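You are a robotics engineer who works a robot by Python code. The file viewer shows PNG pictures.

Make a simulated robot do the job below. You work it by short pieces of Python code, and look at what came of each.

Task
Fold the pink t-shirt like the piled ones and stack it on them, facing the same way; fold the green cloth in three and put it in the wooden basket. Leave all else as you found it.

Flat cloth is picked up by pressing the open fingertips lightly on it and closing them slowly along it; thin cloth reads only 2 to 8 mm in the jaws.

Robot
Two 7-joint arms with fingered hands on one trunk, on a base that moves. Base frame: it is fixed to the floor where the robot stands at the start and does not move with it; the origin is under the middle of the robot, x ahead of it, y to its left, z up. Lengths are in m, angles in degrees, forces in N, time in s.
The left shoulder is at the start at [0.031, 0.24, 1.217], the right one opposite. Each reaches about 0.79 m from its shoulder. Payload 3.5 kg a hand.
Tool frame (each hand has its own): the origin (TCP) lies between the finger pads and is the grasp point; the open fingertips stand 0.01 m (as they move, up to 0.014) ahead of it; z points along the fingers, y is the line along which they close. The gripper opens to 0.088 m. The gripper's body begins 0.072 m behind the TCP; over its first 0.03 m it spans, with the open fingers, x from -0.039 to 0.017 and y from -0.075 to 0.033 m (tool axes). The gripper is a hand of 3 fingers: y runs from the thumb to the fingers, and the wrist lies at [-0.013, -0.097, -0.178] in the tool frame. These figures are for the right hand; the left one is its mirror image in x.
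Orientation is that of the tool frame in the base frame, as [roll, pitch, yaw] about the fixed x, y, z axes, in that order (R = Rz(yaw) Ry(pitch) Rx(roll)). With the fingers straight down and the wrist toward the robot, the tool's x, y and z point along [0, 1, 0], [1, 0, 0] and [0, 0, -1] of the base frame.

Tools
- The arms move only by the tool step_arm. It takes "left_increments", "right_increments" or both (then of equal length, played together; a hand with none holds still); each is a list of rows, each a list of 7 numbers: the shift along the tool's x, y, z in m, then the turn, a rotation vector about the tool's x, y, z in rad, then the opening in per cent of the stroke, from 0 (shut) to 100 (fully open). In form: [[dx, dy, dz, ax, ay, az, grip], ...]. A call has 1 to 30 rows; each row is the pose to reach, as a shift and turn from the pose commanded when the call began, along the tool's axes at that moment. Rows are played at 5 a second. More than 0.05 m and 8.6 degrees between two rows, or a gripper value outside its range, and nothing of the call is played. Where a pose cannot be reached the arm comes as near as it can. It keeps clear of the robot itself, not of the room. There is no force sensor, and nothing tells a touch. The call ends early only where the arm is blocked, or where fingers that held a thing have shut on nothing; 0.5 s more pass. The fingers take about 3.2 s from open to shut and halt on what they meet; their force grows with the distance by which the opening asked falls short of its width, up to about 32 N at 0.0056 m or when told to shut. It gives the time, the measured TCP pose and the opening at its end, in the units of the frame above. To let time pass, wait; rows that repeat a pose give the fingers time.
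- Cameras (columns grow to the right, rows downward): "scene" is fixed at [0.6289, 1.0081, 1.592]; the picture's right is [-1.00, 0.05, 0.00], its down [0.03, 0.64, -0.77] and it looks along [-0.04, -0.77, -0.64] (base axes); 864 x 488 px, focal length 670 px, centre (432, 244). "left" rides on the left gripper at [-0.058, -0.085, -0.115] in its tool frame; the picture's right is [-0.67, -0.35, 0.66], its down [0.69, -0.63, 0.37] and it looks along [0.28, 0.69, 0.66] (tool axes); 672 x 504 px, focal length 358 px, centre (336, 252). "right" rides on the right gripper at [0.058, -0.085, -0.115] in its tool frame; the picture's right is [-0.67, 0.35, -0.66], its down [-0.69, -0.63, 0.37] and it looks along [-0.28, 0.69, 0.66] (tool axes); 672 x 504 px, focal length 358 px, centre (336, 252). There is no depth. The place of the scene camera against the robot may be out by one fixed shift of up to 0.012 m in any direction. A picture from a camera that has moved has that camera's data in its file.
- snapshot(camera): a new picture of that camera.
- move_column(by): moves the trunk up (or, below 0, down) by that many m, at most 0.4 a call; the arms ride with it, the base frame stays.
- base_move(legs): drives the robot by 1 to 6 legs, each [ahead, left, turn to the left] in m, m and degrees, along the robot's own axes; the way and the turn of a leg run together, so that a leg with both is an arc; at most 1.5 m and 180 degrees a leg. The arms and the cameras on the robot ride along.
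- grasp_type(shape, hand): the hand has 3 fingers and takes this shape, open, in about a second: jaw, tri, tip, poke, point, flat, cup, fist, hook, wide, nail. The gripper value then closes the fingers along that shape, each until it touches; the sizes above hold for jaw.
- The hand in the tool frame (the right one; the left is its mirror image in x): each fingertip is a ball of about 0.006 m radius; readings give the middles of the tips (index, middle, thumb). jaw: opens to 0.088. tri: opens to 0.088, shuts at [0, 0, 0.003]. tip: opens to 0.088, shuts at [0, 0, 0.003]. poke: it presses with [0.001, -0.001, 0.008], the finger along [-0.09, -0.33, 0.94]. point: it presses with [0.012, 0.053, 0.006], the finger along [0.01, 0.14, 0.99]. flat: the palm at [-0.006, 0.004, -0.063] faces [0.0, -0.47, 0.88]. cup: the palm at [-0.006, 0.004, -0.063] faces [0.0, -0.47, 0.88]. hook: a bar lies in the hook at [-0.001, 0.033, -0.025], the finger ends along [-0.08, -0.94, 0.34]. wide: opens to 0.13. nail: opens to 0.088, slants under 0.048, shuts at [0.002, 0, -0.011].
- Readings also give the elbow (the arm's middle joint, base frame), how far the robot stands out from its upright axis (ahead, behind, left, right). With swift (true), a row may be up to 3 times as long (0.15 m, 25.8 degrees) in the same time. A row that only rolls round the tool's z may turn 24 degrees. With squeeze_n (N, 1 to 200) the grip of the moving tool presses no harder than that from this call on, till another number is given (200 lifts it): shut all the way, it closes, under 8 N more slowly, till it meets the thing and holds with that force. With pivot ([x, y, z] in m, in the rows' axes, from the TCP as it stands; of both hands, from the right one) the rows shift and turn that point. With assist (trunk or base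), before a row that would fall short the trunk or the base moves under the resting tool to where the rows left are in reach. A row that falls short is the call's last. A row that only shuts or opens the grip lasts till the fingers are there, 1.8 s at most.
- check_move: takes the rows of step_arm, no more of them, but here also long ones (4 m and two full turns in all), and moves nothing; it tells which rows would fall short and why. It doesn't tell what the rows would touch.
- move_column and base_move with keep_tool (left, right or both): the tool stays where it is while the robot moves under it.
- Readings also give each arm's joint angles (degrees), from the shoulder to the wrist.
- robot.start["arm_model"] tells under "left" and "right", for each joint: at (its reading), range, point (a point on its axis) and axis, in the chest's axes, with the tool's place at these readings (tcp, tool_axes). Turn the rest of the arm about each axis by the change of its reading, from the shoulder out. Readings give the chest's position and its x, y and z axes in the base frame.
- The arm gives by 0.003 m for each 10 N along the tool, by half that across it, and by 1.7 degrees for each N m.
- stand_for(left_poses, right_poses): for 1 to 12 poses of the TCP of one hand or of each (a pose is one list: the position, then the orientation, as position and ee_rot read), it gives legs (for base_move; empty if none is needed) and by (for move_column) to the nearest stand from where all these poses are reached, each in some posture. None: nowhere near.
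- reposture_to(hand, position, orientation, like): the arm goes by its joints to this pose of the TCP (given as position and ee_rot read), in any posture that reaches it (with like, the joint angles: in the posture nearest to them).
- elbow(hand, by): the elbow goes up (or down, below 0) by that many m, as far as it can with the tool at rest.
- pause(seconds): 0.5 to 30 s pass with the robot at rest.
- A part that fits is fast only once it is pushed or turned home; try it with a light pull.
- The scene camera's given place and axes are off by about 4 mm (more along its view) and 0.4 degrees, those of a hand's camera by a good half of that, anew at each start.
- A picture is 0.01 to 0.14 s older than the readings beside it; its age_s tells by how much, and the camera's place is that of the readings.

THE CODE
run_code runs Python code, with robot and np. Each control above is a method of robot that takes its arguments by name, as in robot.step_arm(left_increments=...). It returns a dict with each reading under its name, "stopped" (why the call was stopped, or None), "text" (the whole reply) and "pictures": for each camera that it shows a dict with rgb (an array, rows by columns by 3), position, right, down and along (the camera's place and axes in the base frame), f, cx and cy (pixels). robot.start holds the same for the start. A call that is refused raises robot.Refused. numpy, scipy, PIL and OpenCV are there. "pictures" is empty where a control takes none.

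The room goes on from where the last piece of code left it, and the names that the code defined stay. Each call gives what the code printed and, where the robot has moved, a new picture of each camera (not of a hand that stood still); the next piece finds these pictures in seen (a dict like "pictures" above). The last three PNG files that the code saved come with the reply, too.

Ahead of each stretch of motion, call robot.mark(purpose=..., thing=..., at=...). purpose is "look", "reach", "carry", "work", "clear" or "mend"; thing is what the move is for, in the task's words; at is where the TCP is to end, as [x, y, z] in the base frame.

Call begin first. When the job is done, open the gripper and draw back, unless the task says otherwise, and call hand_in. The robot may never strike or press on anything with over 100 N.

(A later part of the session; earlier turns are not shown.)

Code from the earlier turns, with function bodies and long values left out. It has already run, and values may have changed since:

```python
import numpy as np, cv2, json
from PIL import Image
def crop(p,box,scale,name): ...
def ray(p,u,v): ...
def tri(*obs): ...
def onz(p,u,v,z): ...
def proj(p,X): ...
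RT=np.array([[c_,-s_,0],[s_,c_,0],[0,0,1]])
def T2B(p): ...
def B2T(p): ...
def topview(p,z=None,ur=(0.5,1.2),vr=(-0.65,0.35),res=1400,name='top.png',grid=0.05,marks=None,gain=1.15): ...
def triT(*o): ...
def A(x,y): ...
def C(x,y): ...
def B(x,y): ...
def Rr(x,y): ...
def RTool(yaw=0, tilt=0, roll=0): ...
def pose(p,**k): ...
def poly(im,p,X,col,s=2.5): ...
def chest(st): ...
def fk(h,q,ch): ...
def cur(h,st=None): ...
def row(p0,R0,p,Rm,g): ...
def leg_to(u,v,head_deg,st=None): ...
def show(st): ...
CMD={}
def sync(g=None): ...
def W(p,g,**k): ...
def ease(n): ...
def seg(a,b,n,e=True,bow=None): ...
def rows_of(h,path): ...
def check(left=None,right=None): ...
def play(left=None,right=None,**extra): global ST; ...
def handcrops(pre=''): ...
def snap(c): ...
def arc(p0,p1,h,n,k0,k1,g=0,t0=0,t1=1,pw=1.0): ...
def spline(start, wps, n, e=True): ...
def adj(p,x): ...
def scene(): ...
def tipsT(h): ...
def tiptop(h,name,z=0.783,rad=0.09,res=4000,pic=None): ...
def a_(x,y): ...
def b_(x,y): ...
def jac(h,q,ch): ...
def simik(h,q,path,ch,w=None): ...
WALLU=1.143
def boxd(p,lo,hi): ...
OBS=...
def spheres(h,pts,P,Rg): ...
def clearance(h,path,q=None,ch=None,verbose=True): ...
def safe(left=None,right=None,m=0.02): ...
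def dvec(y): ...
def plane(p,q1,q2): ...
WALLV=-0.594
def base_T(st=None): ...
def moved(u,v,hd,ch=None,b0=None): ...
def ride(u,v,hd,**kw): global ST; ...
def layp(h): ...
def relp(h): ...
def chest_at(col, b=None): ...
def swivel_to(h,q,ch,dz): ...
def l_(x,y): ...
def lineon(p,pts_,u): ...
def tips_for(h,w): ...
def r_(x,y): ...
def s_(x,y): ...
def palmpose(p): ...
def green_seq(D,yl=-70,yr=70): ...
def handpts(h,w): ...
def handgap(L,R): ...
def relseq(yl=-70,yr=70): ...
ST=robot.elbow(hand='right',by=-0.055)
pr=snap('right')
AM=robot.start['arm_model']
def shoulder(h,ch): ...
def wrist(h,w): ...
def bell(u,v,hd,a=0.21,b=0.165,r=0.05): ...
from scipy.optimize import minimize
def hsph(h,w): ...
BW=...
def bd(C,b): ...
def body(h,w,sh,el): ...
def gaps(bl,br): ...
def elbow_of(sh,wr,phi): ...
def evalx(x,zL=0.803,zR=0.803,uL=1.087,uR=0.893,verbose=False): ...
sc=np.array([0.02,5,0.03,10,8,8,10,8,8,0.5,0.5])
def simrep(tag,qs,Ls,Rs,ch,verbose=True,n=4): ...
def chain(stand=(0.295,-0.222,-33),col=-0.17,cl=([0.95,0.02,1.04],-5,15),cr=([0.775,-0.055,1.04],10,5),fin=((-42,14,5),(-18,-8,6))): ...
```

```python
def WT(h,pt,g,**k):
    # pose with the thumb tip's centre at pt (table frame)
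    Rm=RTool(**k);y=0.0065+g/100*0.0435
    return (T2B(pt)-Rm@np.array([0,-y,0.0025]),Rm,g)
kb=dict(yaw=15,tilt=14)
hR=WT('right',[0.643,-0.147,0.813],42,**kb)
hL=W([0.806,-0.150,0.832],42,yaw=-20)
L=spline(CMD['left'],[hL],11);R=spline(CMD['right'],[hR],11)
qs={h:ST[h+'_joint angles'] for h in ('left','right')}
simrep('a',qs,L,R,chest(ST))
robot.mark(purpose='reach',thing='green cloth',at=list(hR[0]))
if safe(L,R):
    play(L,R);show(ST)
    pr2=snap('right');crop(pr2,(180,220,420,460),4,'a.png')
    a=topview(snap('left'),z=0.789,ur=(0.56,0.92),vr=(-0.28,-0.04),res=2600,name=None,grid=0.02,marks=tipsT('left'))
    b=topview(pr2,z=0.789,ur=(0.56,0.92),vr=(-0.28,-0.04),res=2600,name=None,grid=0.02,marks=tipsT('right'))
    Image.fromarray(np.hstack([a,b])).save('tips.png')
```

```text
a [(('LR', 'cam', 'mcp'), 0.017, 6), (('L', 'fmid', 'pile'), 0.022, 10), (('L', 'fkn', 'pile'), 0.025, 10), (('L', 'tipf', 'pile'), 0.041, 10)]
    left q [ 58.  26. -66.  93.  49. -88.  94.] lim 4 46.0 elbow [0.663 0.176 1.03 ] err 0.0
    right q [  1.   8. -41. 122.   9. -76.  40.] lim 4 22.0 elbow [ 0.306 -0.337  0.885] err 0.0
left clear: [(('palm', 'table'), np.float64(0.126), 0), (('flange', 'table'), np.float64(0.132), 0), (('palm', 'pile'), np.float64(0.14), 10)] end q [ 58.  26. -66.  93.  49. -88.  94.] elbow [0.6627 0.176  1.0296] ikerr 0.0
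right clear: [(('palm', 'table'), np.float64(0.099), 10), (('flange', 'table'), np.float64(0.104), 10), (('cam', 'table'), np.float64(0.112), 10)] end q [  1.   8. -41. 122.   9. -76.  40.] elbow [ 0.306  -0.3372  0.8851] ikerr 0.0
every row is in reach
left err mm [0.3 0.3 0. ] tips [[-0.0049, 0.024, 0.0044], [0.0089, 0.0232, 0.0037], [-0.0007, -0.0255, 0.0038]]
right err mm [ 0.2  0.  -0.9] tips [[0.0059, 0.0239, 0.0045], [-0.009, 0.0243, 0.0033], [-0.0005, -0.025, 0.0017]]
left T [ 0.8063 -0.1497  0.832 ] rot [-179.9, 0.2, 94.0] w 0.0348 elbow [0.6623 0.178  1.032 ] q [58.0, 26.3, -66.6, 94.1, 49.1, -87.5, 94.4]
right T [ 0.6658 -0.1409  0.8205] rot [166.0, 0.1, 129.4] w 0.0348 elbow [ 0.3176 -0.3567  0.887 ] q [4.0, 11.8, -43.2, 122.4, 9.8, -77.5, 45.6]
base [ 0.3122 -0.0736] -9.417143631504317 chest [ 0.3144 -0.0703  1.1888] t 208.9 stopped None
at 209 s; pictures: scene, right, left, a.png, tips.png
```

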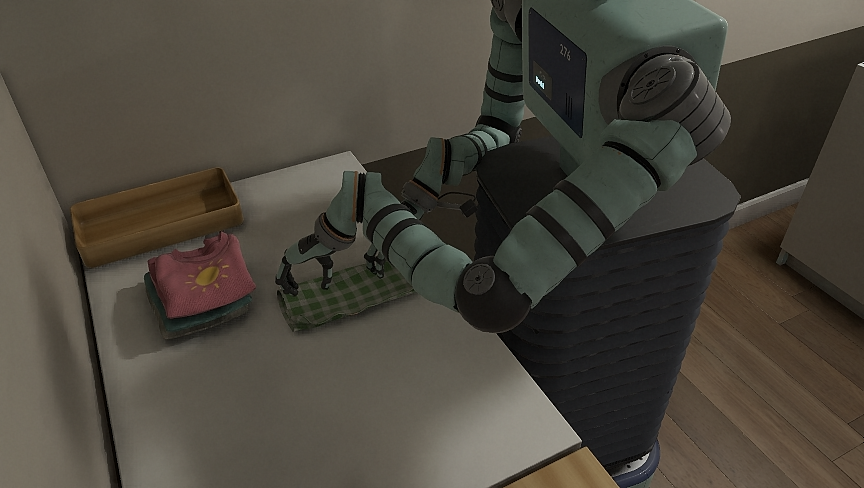

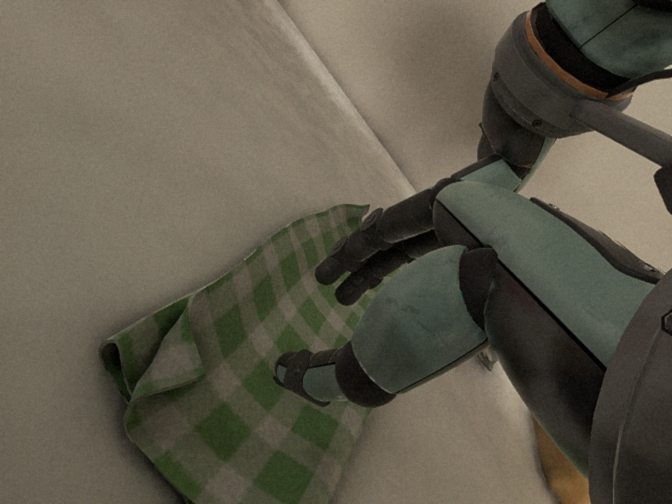

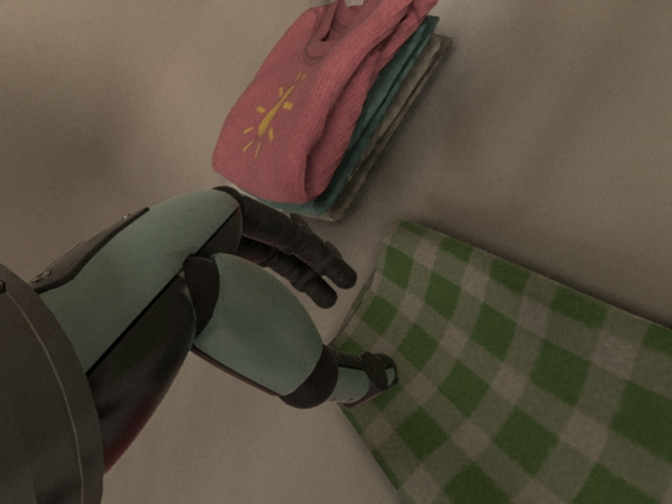

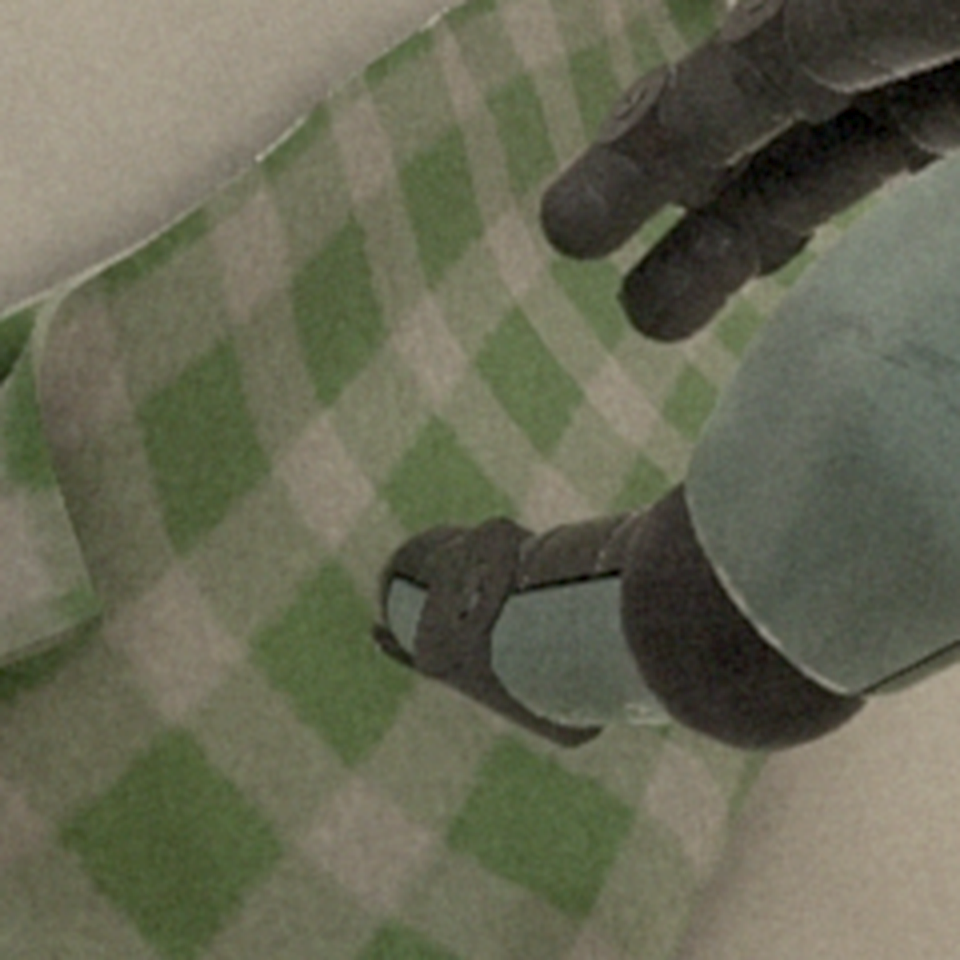

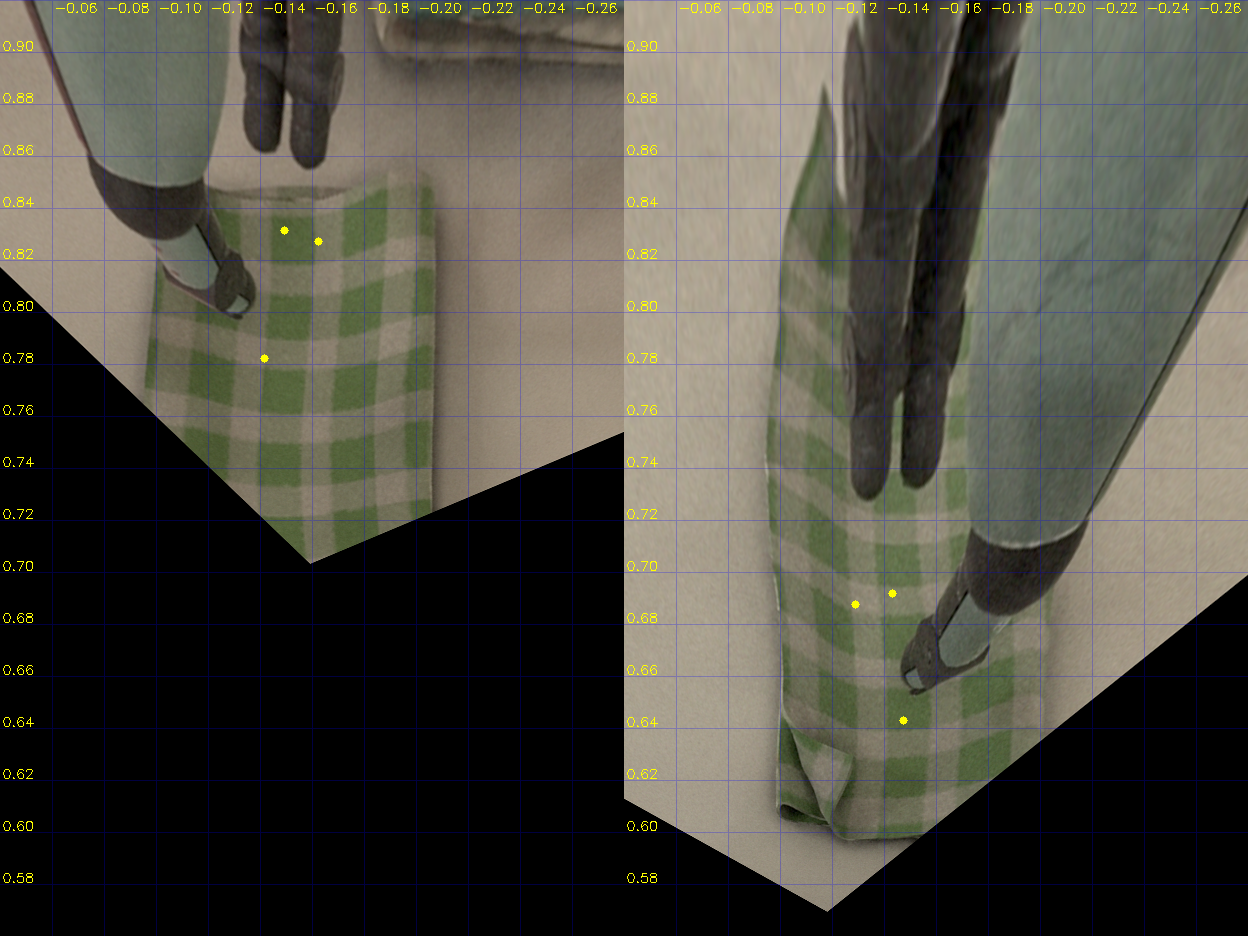

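```python
crop(pr2,(80,270,260,450),5,'a.png')
pl2=snap('left');p=scene()
crop(pl2,(200,120,420,260),5,'b.png');crop(p,(135,270,255,350),8,'c.png')
print('ear tip',triT((pr,239,467.6),(pr2,205,372)))
print('fold1 corner',triT((pr,210,387),(pr2,106,341)))
print('green sq corner',triT((pr,140+858/5,350+445/5),(pr2,180+230/4,220+342/4)))
print('green sq corner2',triT((pr,140+810/5,350+620/5),(pr2,180+272/4,220+465/4)))
```

```text
ear tip (array([ 0.6235, -0.127 ,  0.7972]), array([0.0005, 0.0005]))
fold1 corner (array([ 0.6094, -0.0986,  0.7885]), array([0.0001, 0.0001]))
green sq corner (array([ 0.668 , -0.1156,  0.7838]), array([0., 0.]))
green sq corner2 (array([ 0.6703, -0.1309,  0.7744]), array([0.0001, 0.0001]))
at 209 s; pictures: a.png, b.png, c.png
```

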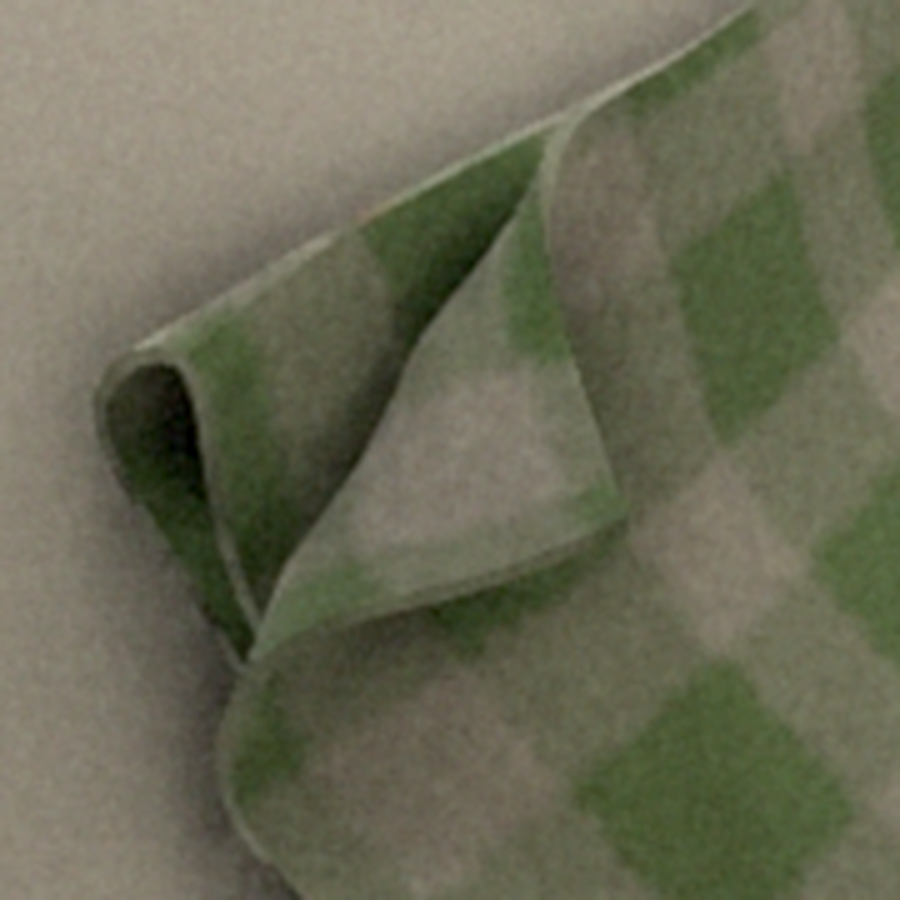

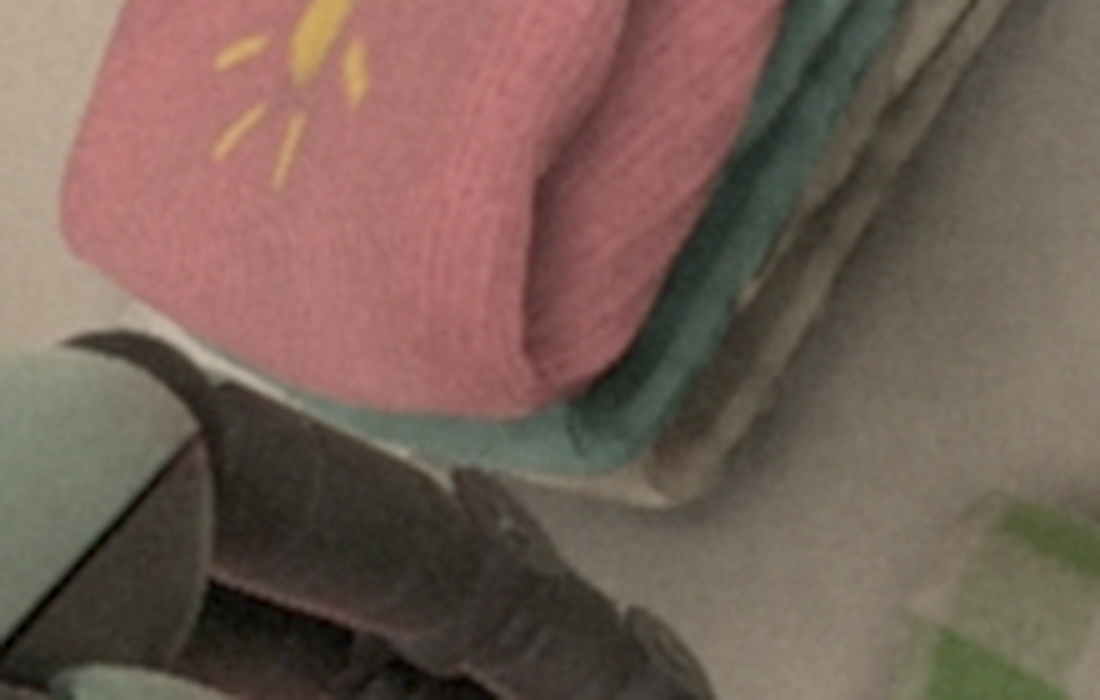

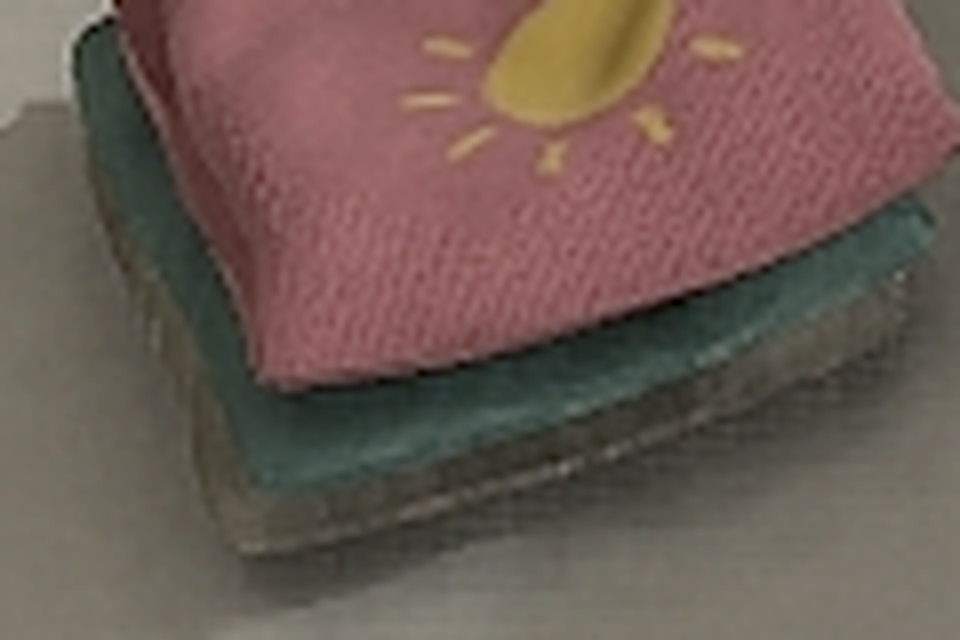

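```python
print('pink corner',triT((pl2,307,202),(p,254.5,289)),'teal',triT((pl2,322,213),(p,251,299)))
k1=dict(yaw=13,tilt=11)
wps=[WT('right',[0.637,-0.143,0.7965],42,**k1),WT('right',[0.624,-0.127,0.7950],42,**k1),WT('right',[0.610,-0.110,0.7960],42,yaw=12,tilt=10),WT('right',[0.594,-0.093,0.7975],42,yaw=10,tilt=9),
     WT('right',[0.588,-0.100,0.818],42,yaw=6,tilt=5),W([0.616,-0.155,0.820],42,yaw=-8)]
R=spline(CMD['right'],wps,17)
robot.mark(purpose='work',thing='green cloth',at=list(wps[3][0]))
if safe(None,R):
    play(None,R);show(ST)
    pr2=snap('right');crop(pr2,(100,220,420,500),3.4,'a.png')
    topview(pr2,z=0.787,ur=(0.56,0.76),vr=(-0.26,-0.06),res=4500,name='tips.png',grid=0.02,marks=tipsT('right'))
```

```text
pink corner (array([ 0.8871, -0.1867,  0.8278]), array([0.0003, 0.0003])) teal (array([ 0.896, -0.187,  0.808]), array([0.0009, 0.0009]))
right clear: [(('palm', 'table'), np.float64(0.085), 4), (('flange', 'table'), np.float64(0.09), 4), (('cam', 'table'), np.float64(0.1), 2)] end q [ -10.   -7.  -41.  125.   -1. -100.   55.] elbow [ 0.2675 -0.2484  0.8941] ikerr 0.0003
every row is in reach
right err mm [-0.2 -0.3 -0.8] tips [[0.0059, 0.0239, 0.0045], [-0.009, 0.0243, 0.0033], [-0.0005, -0.025, 0.0017]]
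left T [ 0.8059 -0.1499  0.8324] rot [-179.9, 0.2, 94.0] w 0.0348 elbow [0.6632 0.1776 1.032 ] q [58.0, 26.3, -66.6, 94.1, 49.2, -87.6, 94.5]
right T [ 0.6158 -0.1553  0.8192] rot [179.8, 0.1, 106.2] w 0.0352 elbow [ 0.2918 -0.2946  0.885 ] q [-2.5, 0.8, -44.8, 125.4, 6.1, -107.7, 68.2]
base [ 0.3122 -0.0736] -9.417143631504317 chest [ 0.3144 -0.0701  1.1888] t 212.7 stopped None
at 213 s; pictures: scene, right, a.png, tips.png
```

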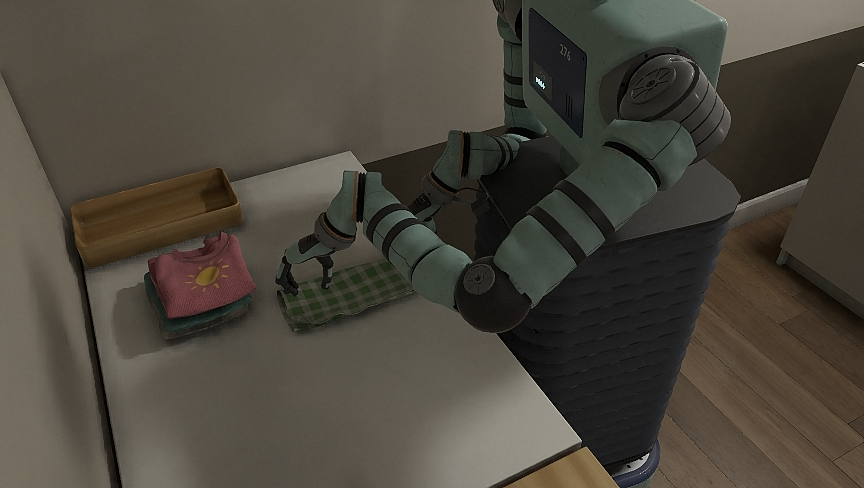

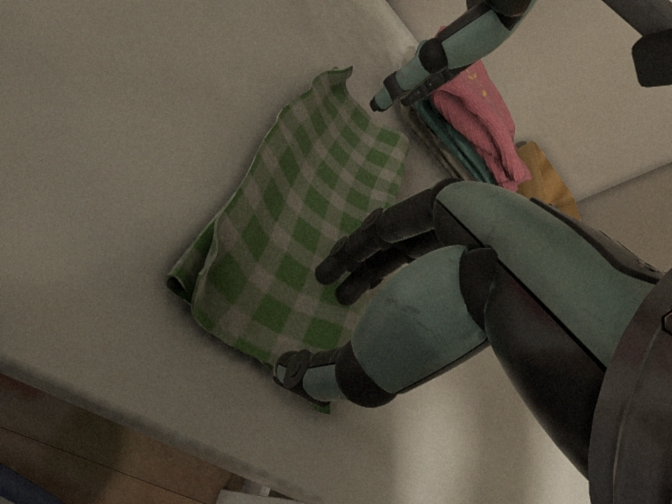

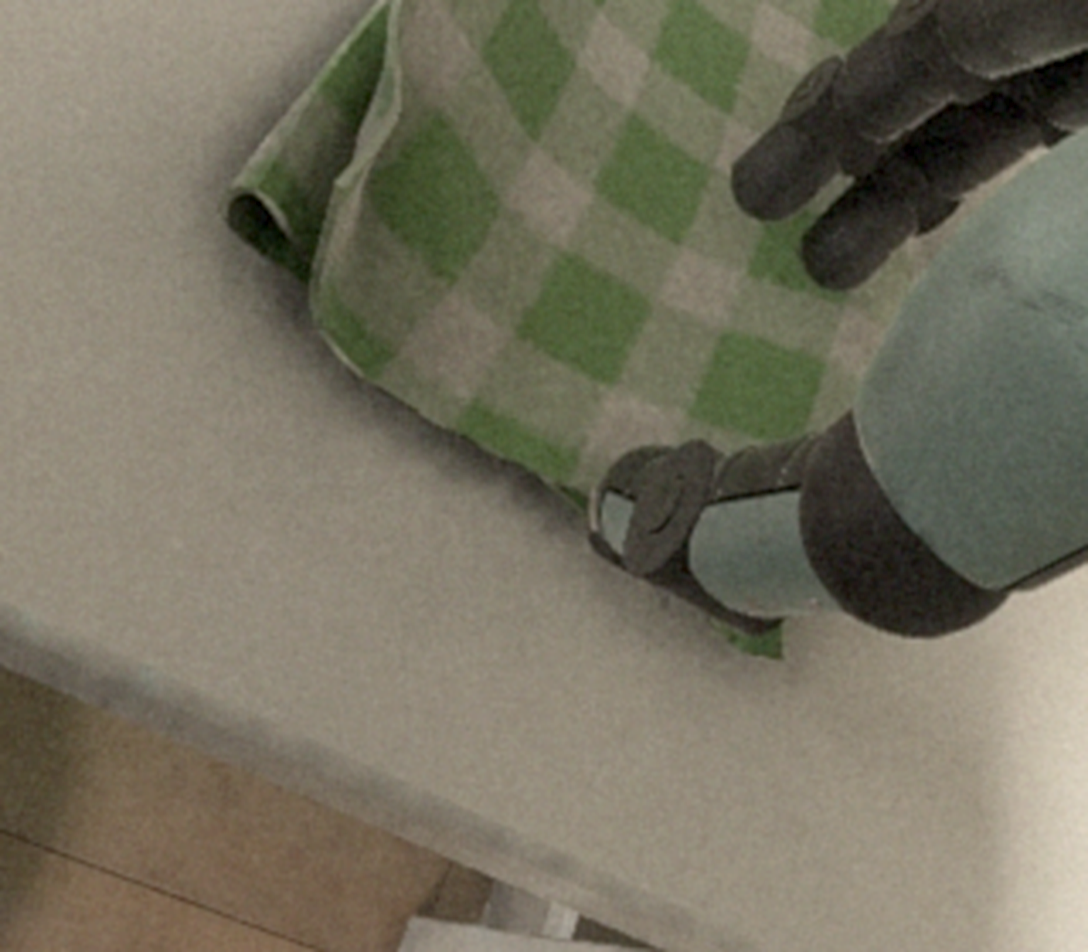

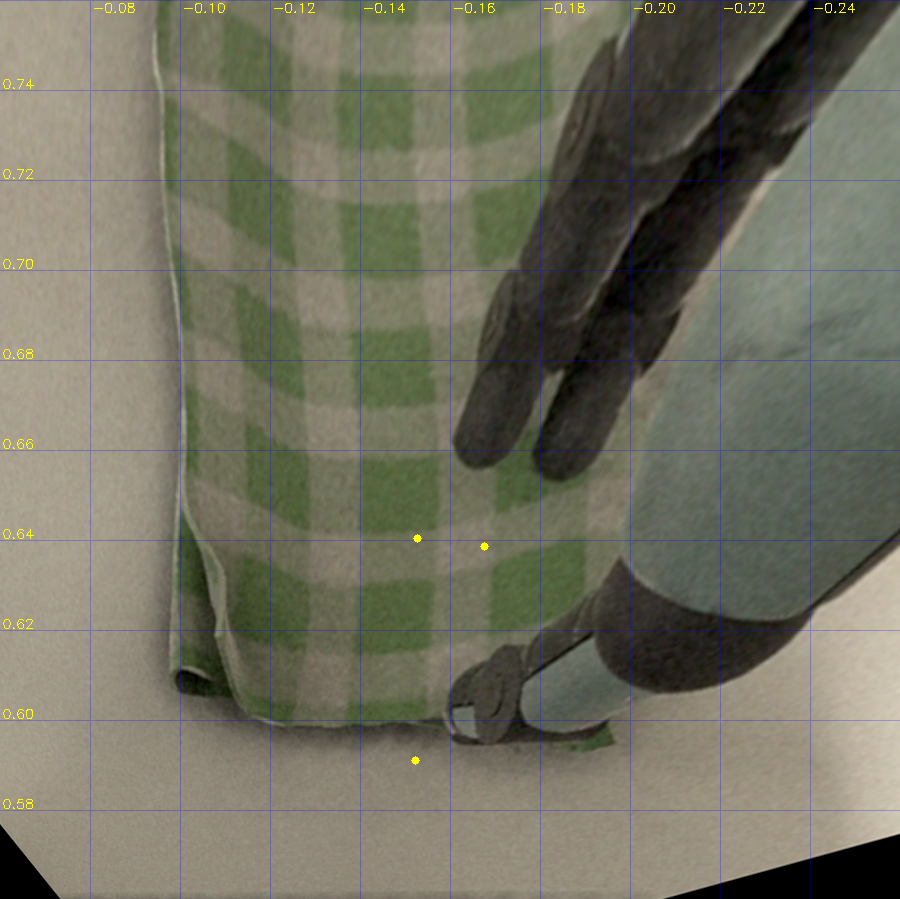

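```python
BW['pile']=([0.885,-0.35,0.78],[1.045,-0.175,0.855])
def chain(dz=0.0,stand=(0.295,-0.227,-32),col=-0.16,cl=([1.02,-0.035,1.05],0,8,-5),cr=([0.845,-0.11,1.05],12,12,0),fin=((-28,17,-17),(-16,-6,6)),q0=None):
    ch=chest(ST);qs={h:ST[h+'_joint angles'] for h in ('left','right')}
    if dz: qs['right']=swivel_to('right',qs['right'],ch,dz)
    a=W([0.822,-0.155,0.79],0,yaw=-20);b=W([0.61,-0.155,0.79],0,yaw=-8)
    qs=simrep('pinch',qs,seg(CMD['left'],a,8),seg(CMD['right'],b,8),ch)
    c=W(cl[0],0,yaw=cl[1],tilt=cl[2],roll=cl[3]);d=W(cr[0],0,yaw=cr[1],tilt=cr[2],roll=cr[3])
    qs=simrep('lift',qs,spline(a,[W([0.83,-0.14,0.92],0,yaw=-17,tilt=0),c],10),spline(b,[W([0.64,-0.15,0.92],0,yaw=-4,tilt=5),d],10),ch)
    b0=np.array(base_T())
    for t in (0.5,1):
        s=b0+(np.array(stand)-b0)*t;ch2,f,Rz=moved(*s)
        c2=(f(c[0]),Rz@c[1],0);d2=(f(d[0]),Rz@d[1],0)
        simrep('ride %.2f '%t+str(B2T(c2[0]).round(3))+str(B2T(d2[0]).round(3)),qs,[c2],[d2],ch2,n=3)
    for t in (0.33,0.66,1):
        cc=-0.03+(col+0.03)*t;ch3=chest_at(cc,stand);dz=np.array([0,0,cc+0.03])
        c3=(c2[0]+dz,c2[1],0);d3=(d2[0]+dz,d2[1],0)
        qs=simrep('col',qs,[c3,c3],[d3,d3],ch3,verbose=t==1)
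    kl=dict(zip(('yaw','tilt','roll'),fin[0]));kr=dict(zip(('yaw','tilt','roll'),fin[1]))
    e=[W([1.08,-0.492,0.89],0,**kl),W([1.085,-0.492,0.808],15,**kl)];g=[W([0.895,-0.495,0.89],0,**{**kr,'tilt':5}),W([0.895,-0.495,0.808],15,**kr)]
    qs=simrep('over',qs,seg(c3,e[0],6),seg(d3,g[0],6),ch3,n=5)
    qs=simrep('down',qs,seg(e[0],e[1],6),seg(g[0],g[1],6),ch3,n=9)
for dz in (0,0.02): print('==',dz);chain(dz)
```

```text
== 0
pinch [(('L', 'fkn', 'pile'), 0.019, 7), (('L', 'mcp', 'pile'), 0.031, 7), (('L', 'fmid', 'pile'), 0.031, 0), (('L', 'tmid', 'table'), 0.032, 7)]
    left q [ 57.  23. -69.  83.  43. -77.  90.] lim 2 46.0 elbow [0.657 0.161 1.021] err 0.0003
    right q [  -3.    4.  -46.  122.    4. -101.   70.] lim 4 19.0 elbow [ 0.287 -0.312  0.885] err 0.0001
lift [(('L', 'fkn', 'pile'), 0.02, 0), (('LR', 'cam', 'mcp'), 0.029, 6), (('L', 'fmid', 'pile'), 0.033, 0), (('L', 'mcp', 'pile'), 0.043, 0)]
    left q [ 76.  37. -47.  70.  64. -86.  79.] lim 4 44.0 elbow [0.706 0.196 1.148] err 0.0
    right q [  51.  -18.   -8.   99.   28. -115.   42.] lim 2 -1.0 elbow [ 0.534 -0.215  0.994] err 0.0001
ride 0.50 [ 1.005 -0.251  1.05 ][ 0.819 -0.29   1.05 ] [(('LR', 'cam', 'mcp'), 0.033, 0), (('L', 'fkn', 'wallB'), 0.097, 0), (('L', 'fmid', 'wallB'), 0.107, 0)]
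    left q [ 76.  37. -47.  70.  64. -86.  79.] lim 2 60.0 elbow [0.743 0.037 1.148] err 0.0
    right q [  51.  -18.   -8.   99.   28. -115.   42.] lim 2 5.0 elbow [ 0.493 -0.332  0.994] err 0.0
ride 1.00 [ 0.963 -0.463  1.05 ][ 0.773 -0.465  1.05 ] [(('LR', 'cam', 'mcp'), 0.033, 0), (('R', 'shoulder', 'wallR'), 0.064, 0), (('R', 'wrist', 'wallR'), 0.082, 0)]
    left q [ 76.  37. -47.  70.  64. -86.  79.] lim 2 60.0 elbow [ 0.763 -0.129  1.148] err 0.0
    right q [  51.  -18.   -8.   99.   28. -115.   42.] lim 2 5.0 elbow [ 0.446 -0.443  0.994] err 0.0
col [(('LR', 'cam', 'mcp'), 0.033, 0), (('R', 'shoulder', 'wallR'), 0.033, 1), (('R', 'elbow', 'table'), 0.04, 1), (('R', 'forearm', 'table'), 0.067, 0)]
    left q [ 80.  45. -42.  88.  69. -99.  90.] lim 4 56.0 elbow [ 0.811 -0.122  0.993] err 0.0
    right q [  55.  -24.   -9.  111.   26. -126.   44.] lim 2 -1.0 elbow [ 0.476 -0.43   0.84 ] err 0.0
over [(('L', 'fkn', 'wallB'), 0.025, 5), (('LR', 'cam', 'mcp'), 0.028, 2), (('R', 'shoulder', 'wallR'), 0.032, 5), (('L', 'fmid', 'wallB'), 0.034, 5), (('L', 'mcp', 'wallB'), 0.036, 5)]
    left q [ 80.  39. -38.  55.  63. -53.  49.] lim 4 53.0 elbow [ 0.804 -0.149  0.982] err 0.0001
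    right q [  76.  -14.   -0.   71.   26. -102.   47.] lim 2 0.0 elbow [ 0.533 -0.491  0.908] err 0.0
down [(('L', 'fmid', 'bF'), 0.01, 5), (('R', 'tmid', 'bN'), 0.013, 5), (('L', 'fkn', 'bF'), 0.015, 5), (('L', 'fkn', 'wallB'), 0.018, 5), (('L', 'tkn', 'bL'), 0.019, 5), (('R', 'tkn', 'bN'), 0.02, 5), (('R', 'tipt', 'bN'), 0.021, 5), (('L', 'tipf', 'bF'), 0.022, 5), (('L', 'fmid', 'wallB'), 0.023, 5)]
    left q [ 76.  34. -40.  46.  59. -40.  42.] lim 4 44.0 elbow [ 0.792 -0.162  0.951] err 0.0001
    right q [ 77. -13.   0.  55.  27. -97.  46.] lim 2 9.0 elbow [ 0.535 -0.497  0.913] err 0.0001
== 0.02
pinch [(('L', 'fkn', 'pile'), 0.019, 7), (('L', 'mcp', 'pile'), 0.031, 7), (('L', 'fmid', 'pile'), 0.031, 0), (('L', 'tmid', 'table'), 0.032, 7)]
    left q [ 57.  23. -69.  83.  43. -77.  90.] lim 2 46.0 elbow [0.657 0.161 1.021] err 0.0003
    right q [-14.  -8. -39. 121.  -7. -90.  50.] lim 2 12.0 elbow [ 0.247 -0.24   0.9  ] err 0.0001
lift [(('L', 'fkn', 'pile'), 0.02, 0), (('LR', 'cam', 'mcp'), 0.029, 6), (('L', 'fmid', 'pile'), 0.033, 0), (('L', 'mcp', 'pile'), 0.043, 0)]
    left q [ 76.  37. -47.  70.  64. -86.  79.] lim 4 44.0 elbow [0.706 0.196 1.148] err 0.0
    right q [  50.  -34.    5.   99.   10. -108.   23.] lim 2 -16.0 elbow [ 0.505 -0.148  1.012] err 0.0002
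ride 0.50 [ 1.005 -0.251  1.05 ][ 0.819 -0.29   1.05 ] [(('LR', 'cam', 'mcp'), 0.033, 0), (('L', 'fkn', 'wallB'), 0.097, 0), (('L', 'fmid', 'wallB'), 0.107, 0)]
    left q [ 76.  37. -47.  70.  64. -86.  79.] lim 2 60.0 elbow [0.743 0.037 1.148] err 0.0
    right q [  50.  -34.    5.   99.   10. -108.   23.] lim 2 -11.0 elbow [ 0.478 -0.261  1.012] err 0.0
ride 1.00 [ 0.963 -0.463  1.05 ][ 0.773 -0.465  1.05 ] [(('LR', 'cam', 'mcp'), 0.033, 0), (('R', 'shoulder', 'wallR'), 0.064, 0), (('R', 'wrist', 'wallR'), 0.082, 0)]
    left q [ 76.  37. -47.  70.  64. -86.  79.] lim 2 60.0 elbow [ 0.763 -0.129  1.148] err 0.0
    right q [  50.  -34.    5.   99.   10. -108.   23.] lim 2 -11.0 elbow [ 0.445 -0.369  1.012] err 0.0
col [(('LR', 'cam', 'mcp'), 0.033, 0), (('R', 'shoulder', 'wallR'), 0.033, 1), (('R', 'elbow', 'table'), 0.062, 1), (('L', 'tipf', 'bL'), 0.081, 0)]
    left q [ 80.  45. -42.  88.  69. -99.  90.] lim 4 56.0 elbow [ 0.811 -0.122  0.993] err 0.0
    right q [  54.  -39.    1.  110.    7. -115.   23.] lim 2 -16.0 elbow [ 0.468 -0.36   0.865] err 0.0
over [(('L', 'fkn', 'wallB'), 0.025, 5), (('LR', 'cam', 'mcp'), 0.028, 2), (('R', 'shoulder', 'wallR'), 0.032, 5), (('L', 'fmid', 'wallB'), 0.034, 5), (('L', 'mcp', 'wallB'), 0.036, 5)]
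    left q [ 80.  39. -38.  55.  63. -53.  49.] lim 4 53.0 elbow [ 0.804 -0.149  0.982] err 0.0001
    right q [ 78. -25.  17.  71.  10. -99.  34.] lim 2 -15.0 elbow [ 0.534 -0.442  0.916] err 0.0
down [(('L', 'fmid', 'bF'), 0.01, 5), (('R', 'tmid', 'bN'), 0.013, 5), (('L', 'fkn', 'bF'), 0.015, 5), (('L', 'fkn', 'wallB'), 0.018, 5), (('L', 'tkn', 'bL'), 0.019, 5), (('R', 'tkn', 'bN'), 0.02, 5), (('R', 'tipt', 'bN'), 0.021, 5), (('L', 'tipf', 'bF'), 0.022, 5), (('L', 'fmid', 'wallB'), 0.023, 5)]
    left q [ 76.  34. -40.  46.  59. -40.  42.] lim 4 44.0 elbow [ 0.792 -0.162  0.951] err 0.0001
    right q [ 79. -21.  19.  55.  10. -94.  36.] lim 2 -1.0 elbow [ 0.537 -0.46   0.919] err 0.0001
at 213 s; pictures: none, as the robot has not moved
```

```python
robot.mark(purpose='reach',thing='green cloth',at=list(T2B([0.612,-0.154,0.789])))
dR=W([0.6155,-0.155,0.7885],42,yaw=-8,tilt=2);cR=W([0.613,-0.1545,0.7885],0,yaw=-8,tilt=1)
R=seg(CMD['right'],dR,5)+seg(dR,cR,10,e=False)+[cR]*2
if safe(None,R):
    play(None,R,squeeze_n=14);show(ST)
    pr2=snap('right');crop(pr2,(160,200,420,440),4,'a.png')
    topview(snap('left'),z=0.786,ur=(0.72,0.92),vr=(-0.26,-0.06),res=4500,name='tips.png',grid=0.02,marks=tipsT('left'))
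```

```text
right clear: [(('palm', 'table'), np.float64(0.082), 4), (('flange', 'table'), np.float64(0.088), 4), (('cam', 'table'), np.float64(0.103), 4)] end q [  -2.    5.  -47.  121.    3. -100.   71.] elbow [ 0.2889 -0.3152  0.8846] ikerr 0.0001
every row is in reach
right err mm [ 0.2 -0.2  1.3] tips [[0.0049, 0.0071, 0.0033], [-0.0093, 0.006, 0.0027], [0.0005, -0.003, -0.0001]]
left T [ 0.8058 -0.1497  0.8325] rot [-179.9, 0.2, 94.0] w 0.0348 elbow [0.6632 0.1776 1.032 ] q [58.0, 26.3, -66.6, 94.1, 49.2, -87.6, 94.5]
right T [ 0.6132 -0.1547  0.7898] rot [178.7, -0.1, 106.0] w 0.0063 elbow [ 0.2859 -0.3128  0.885 ] q [-2.9, 4.6, -46.6, 121.5, 2.4, -99.9, 70.6]
base [ 0.3122 -0.0736] -9.417143631504317 chest [ 0.3139 -0.0699  1.1889] t 216.6 stopped None
at 217 s; pictures: scene, right, a.png, tips.png
```

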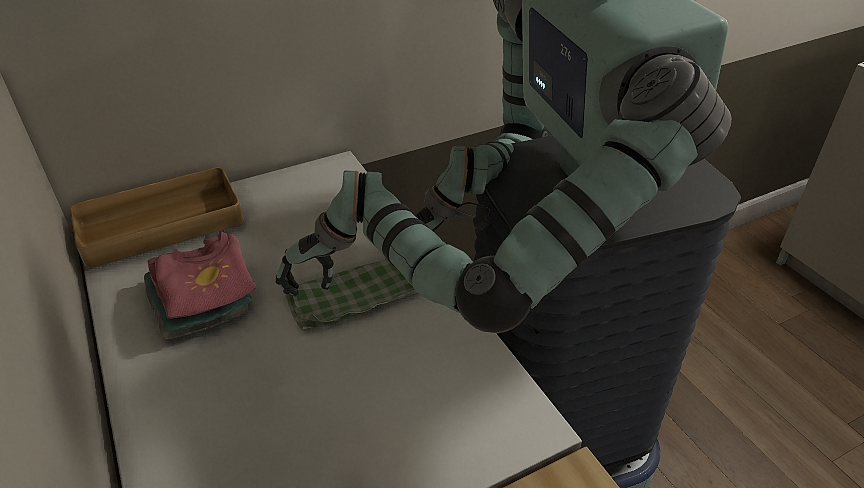

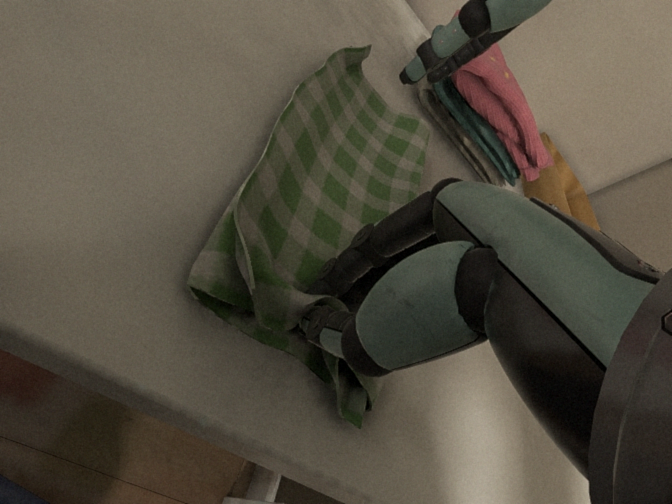

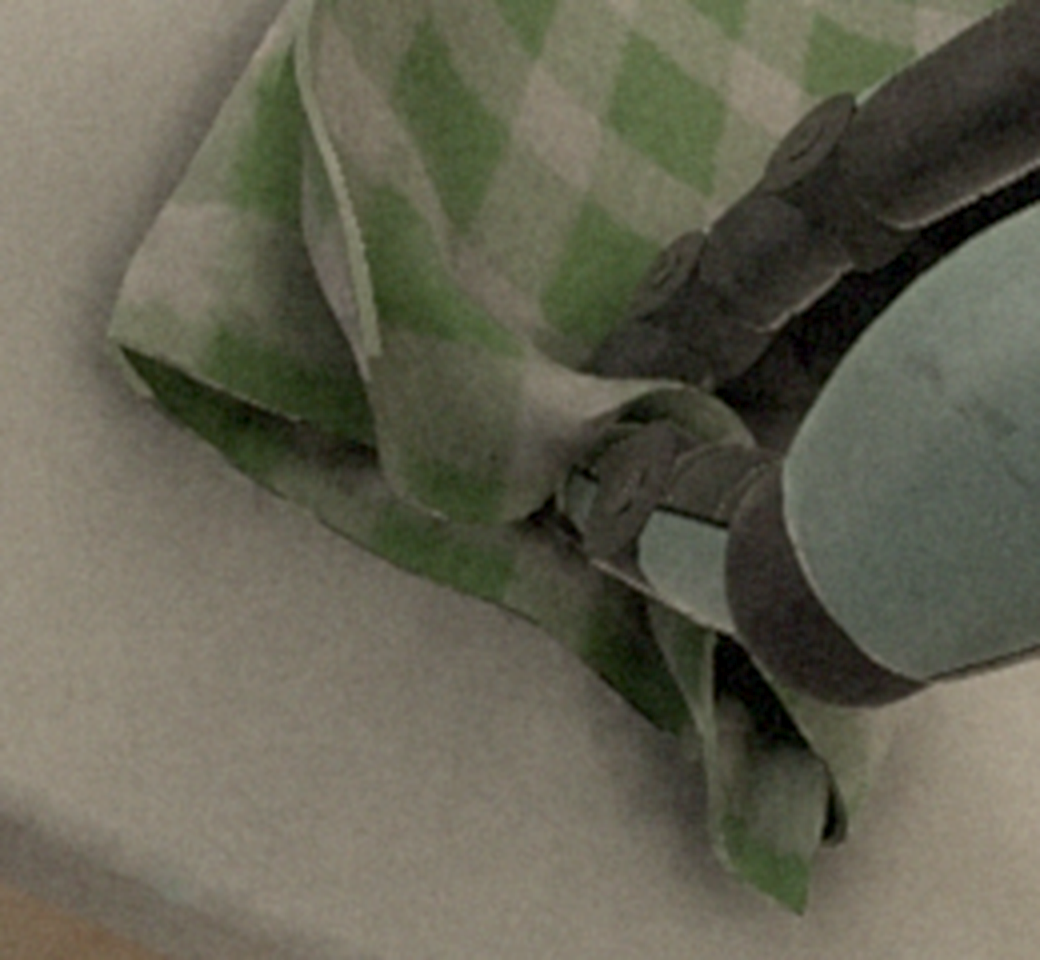

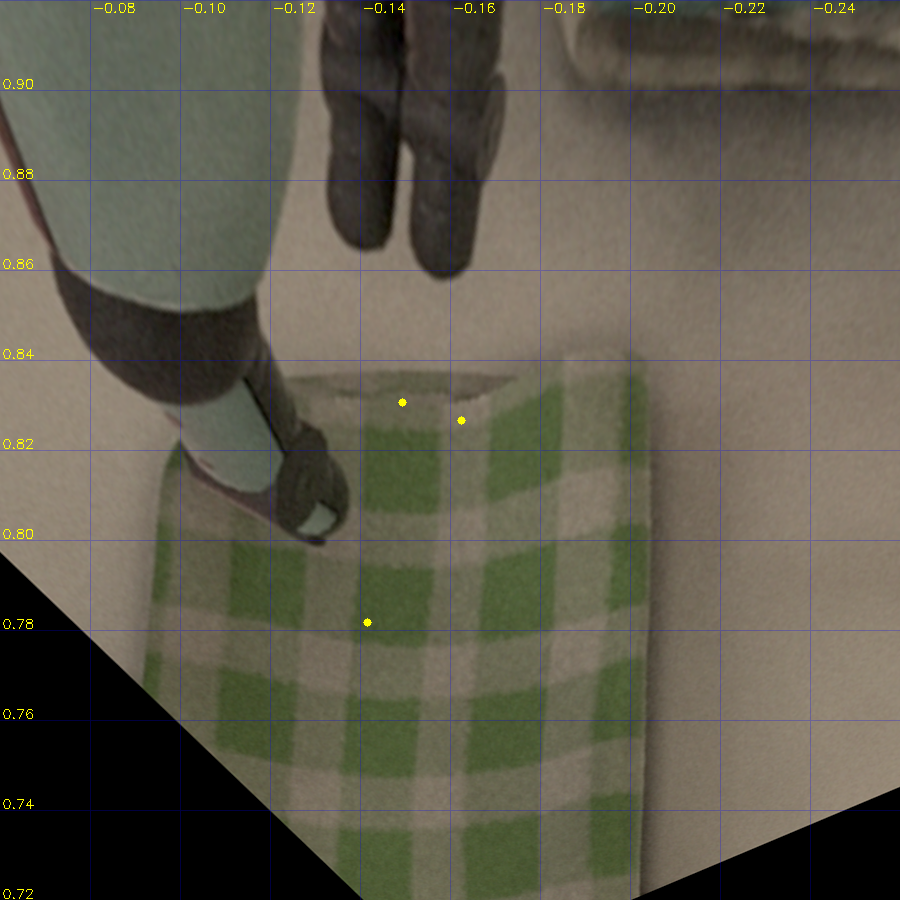

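```python
topview(pr2,z=0.783,ur=(0.56,0.70),vr=(-0.24,-0.07),res=6500,name='tips.png',grid=0.01,marks=tipsT('right'))
crop(pr2,(240,270,390,440),7,'a.png')
print(tipsT('right'))
```

```text
[array([ 0.621 , -0.1508,  0.7867]), array([ 0.6179, -0.1647,  0.7872]), array([ 0.6103, -0.1537,  0.7898])]
at 217 s; pictures: tips.png, a.png
```

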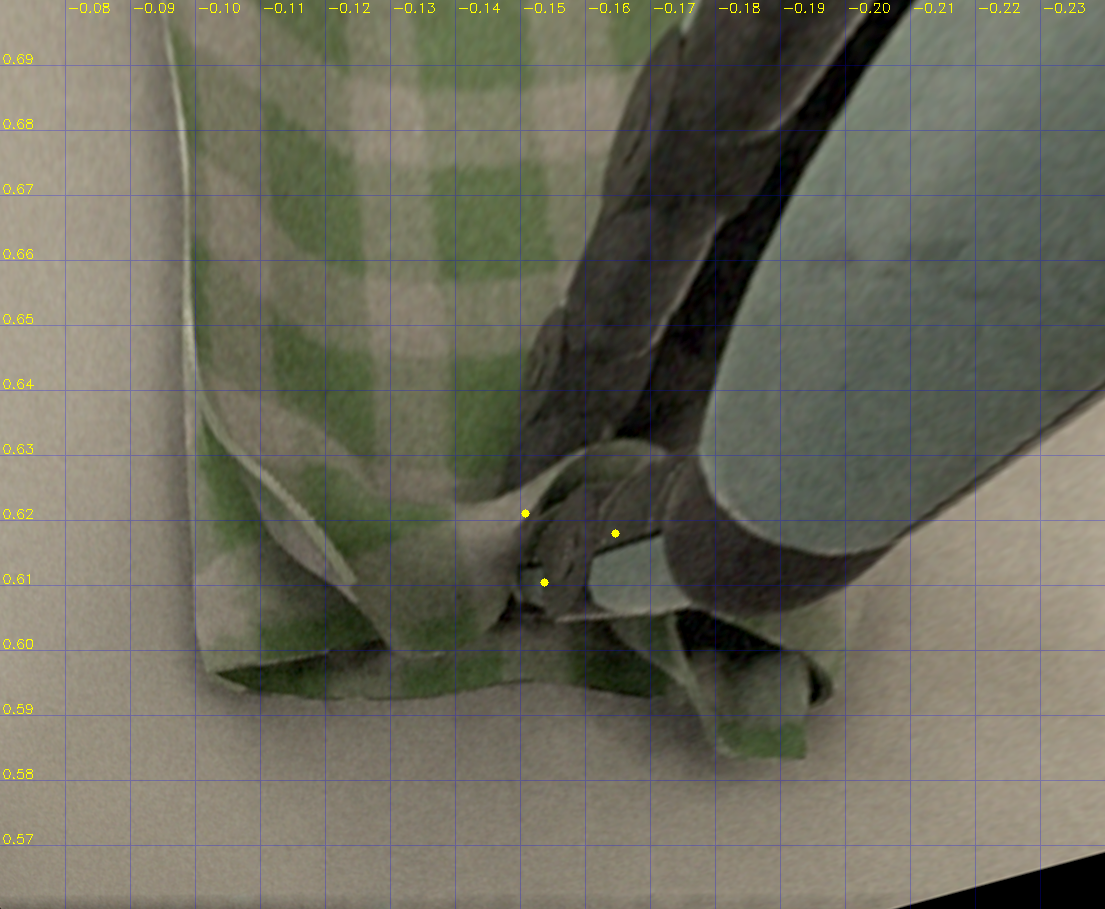

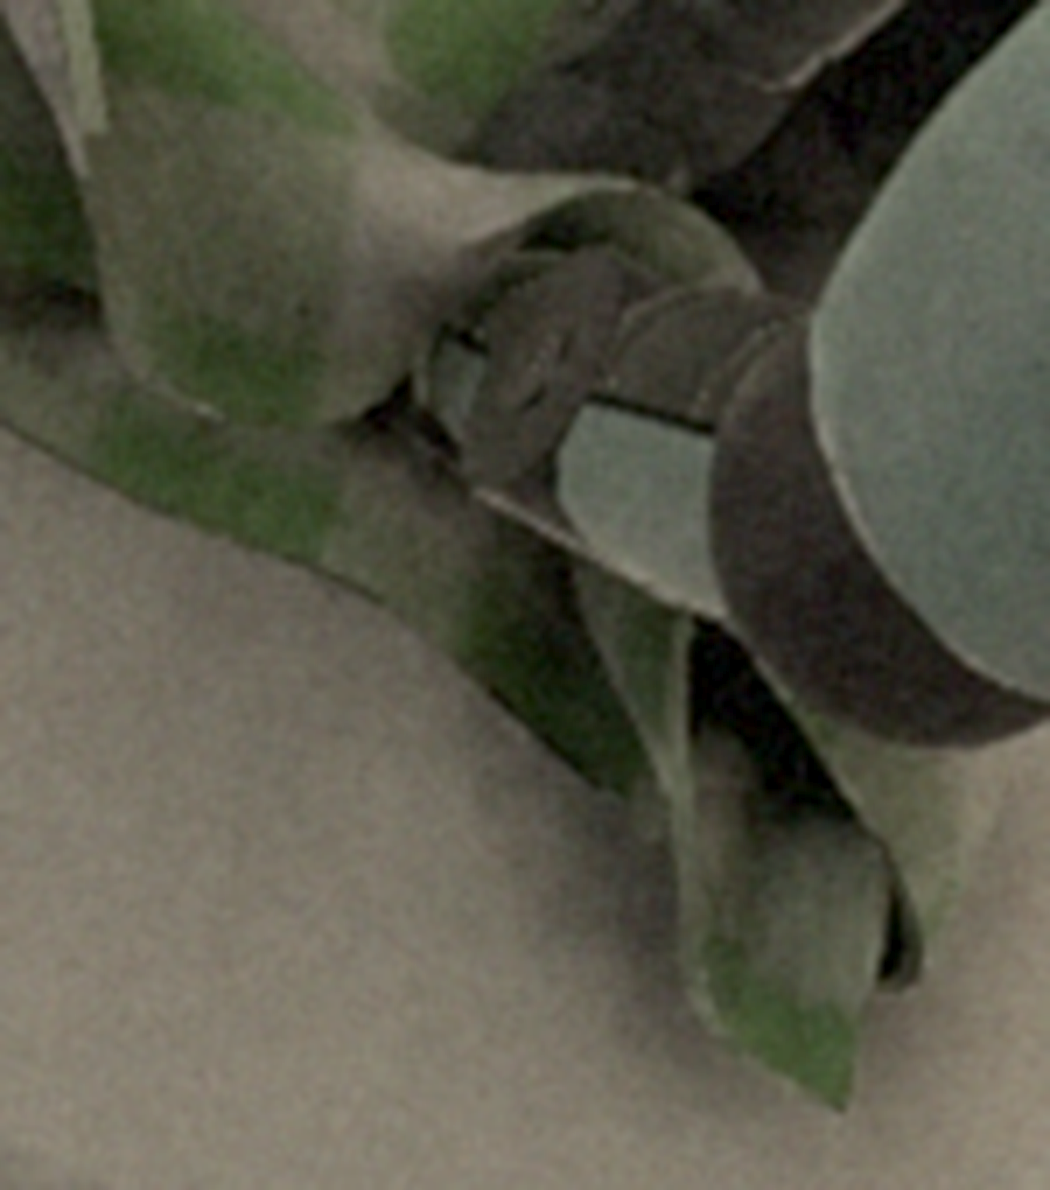

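```python
robot.mark(purpose='mend',thing='green cloth',at=list(T2B([0.608,-0.154,0.789])))
R=spline(CMD['right'],[W([0.611,-0.1545,0.797],16,yaw=-8,tilt=3),W([0.608,-0.154,0.804],44,yaw=-8,tilt=7)],7,e=False)
if safe(None,R):
    play(None,R);show(ST)
    pr2=snap('right');crop(pr2,(160,200,420,460),4,'a.png')
    topview(pr2,z=0.783,ur=(0.56,0.70),vr=(-0.24,-0.07),res=6500,name='tips.png',grid=0.01,marks=tipsT('right'))
    print(tipsT('right'))
```

```text
right clear: [(('palm', 'table'), np.float64(0.087), 0), (('flange', 'table'), np.float64(0.093), 0), (('cam', 'table'), np.float64(0.108), 0)] end q [ -4.   8. -51. 124.  -4. -97.  73.] elbow [ 0.2777 -0.3257  0.886 ] ikerr 0.0003
every row is in reach
right err mm [-0.3 -0.2 -0.8] tips [[0.0046, 0.0253, 0.0022], [-0.0087, 0.0247, 0.0029], [-0.0006, -0.0263, 0.0019]]
left T [ 0.8059 -0.15    0.8325] rot [-179.9, 0.2, 93.9] w 0.0348 elbow [0.6632 0.1776 1.031 ] q [58.0, 26.3, -66.6, 94.2, 49.3, -87.7, 94.5]
right T [ 0.6077 -0.1542  0.8032] rot [173.0, -0.1, 106.5] w 0.0377 elbow [ 0.2785 -0.3292  0.886 ] q [-3.5, 8.2, -51.1, 124.7, -3.7, -97.4, 73.6]
base [ 0.3122 -0.0736] -9.417143631504317 chest [ 0.3142 -0.0703  1.1885] t 218.5 stopped None
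[array([ 0.6335, -0.153 ,  0.8041]), array([ 0.6312, -0.1661,  0.8033]), array([ 0.582 , -0.1513,  0.7981])]
at 218 s; pictures: scene, right, a.png, tips.png
```

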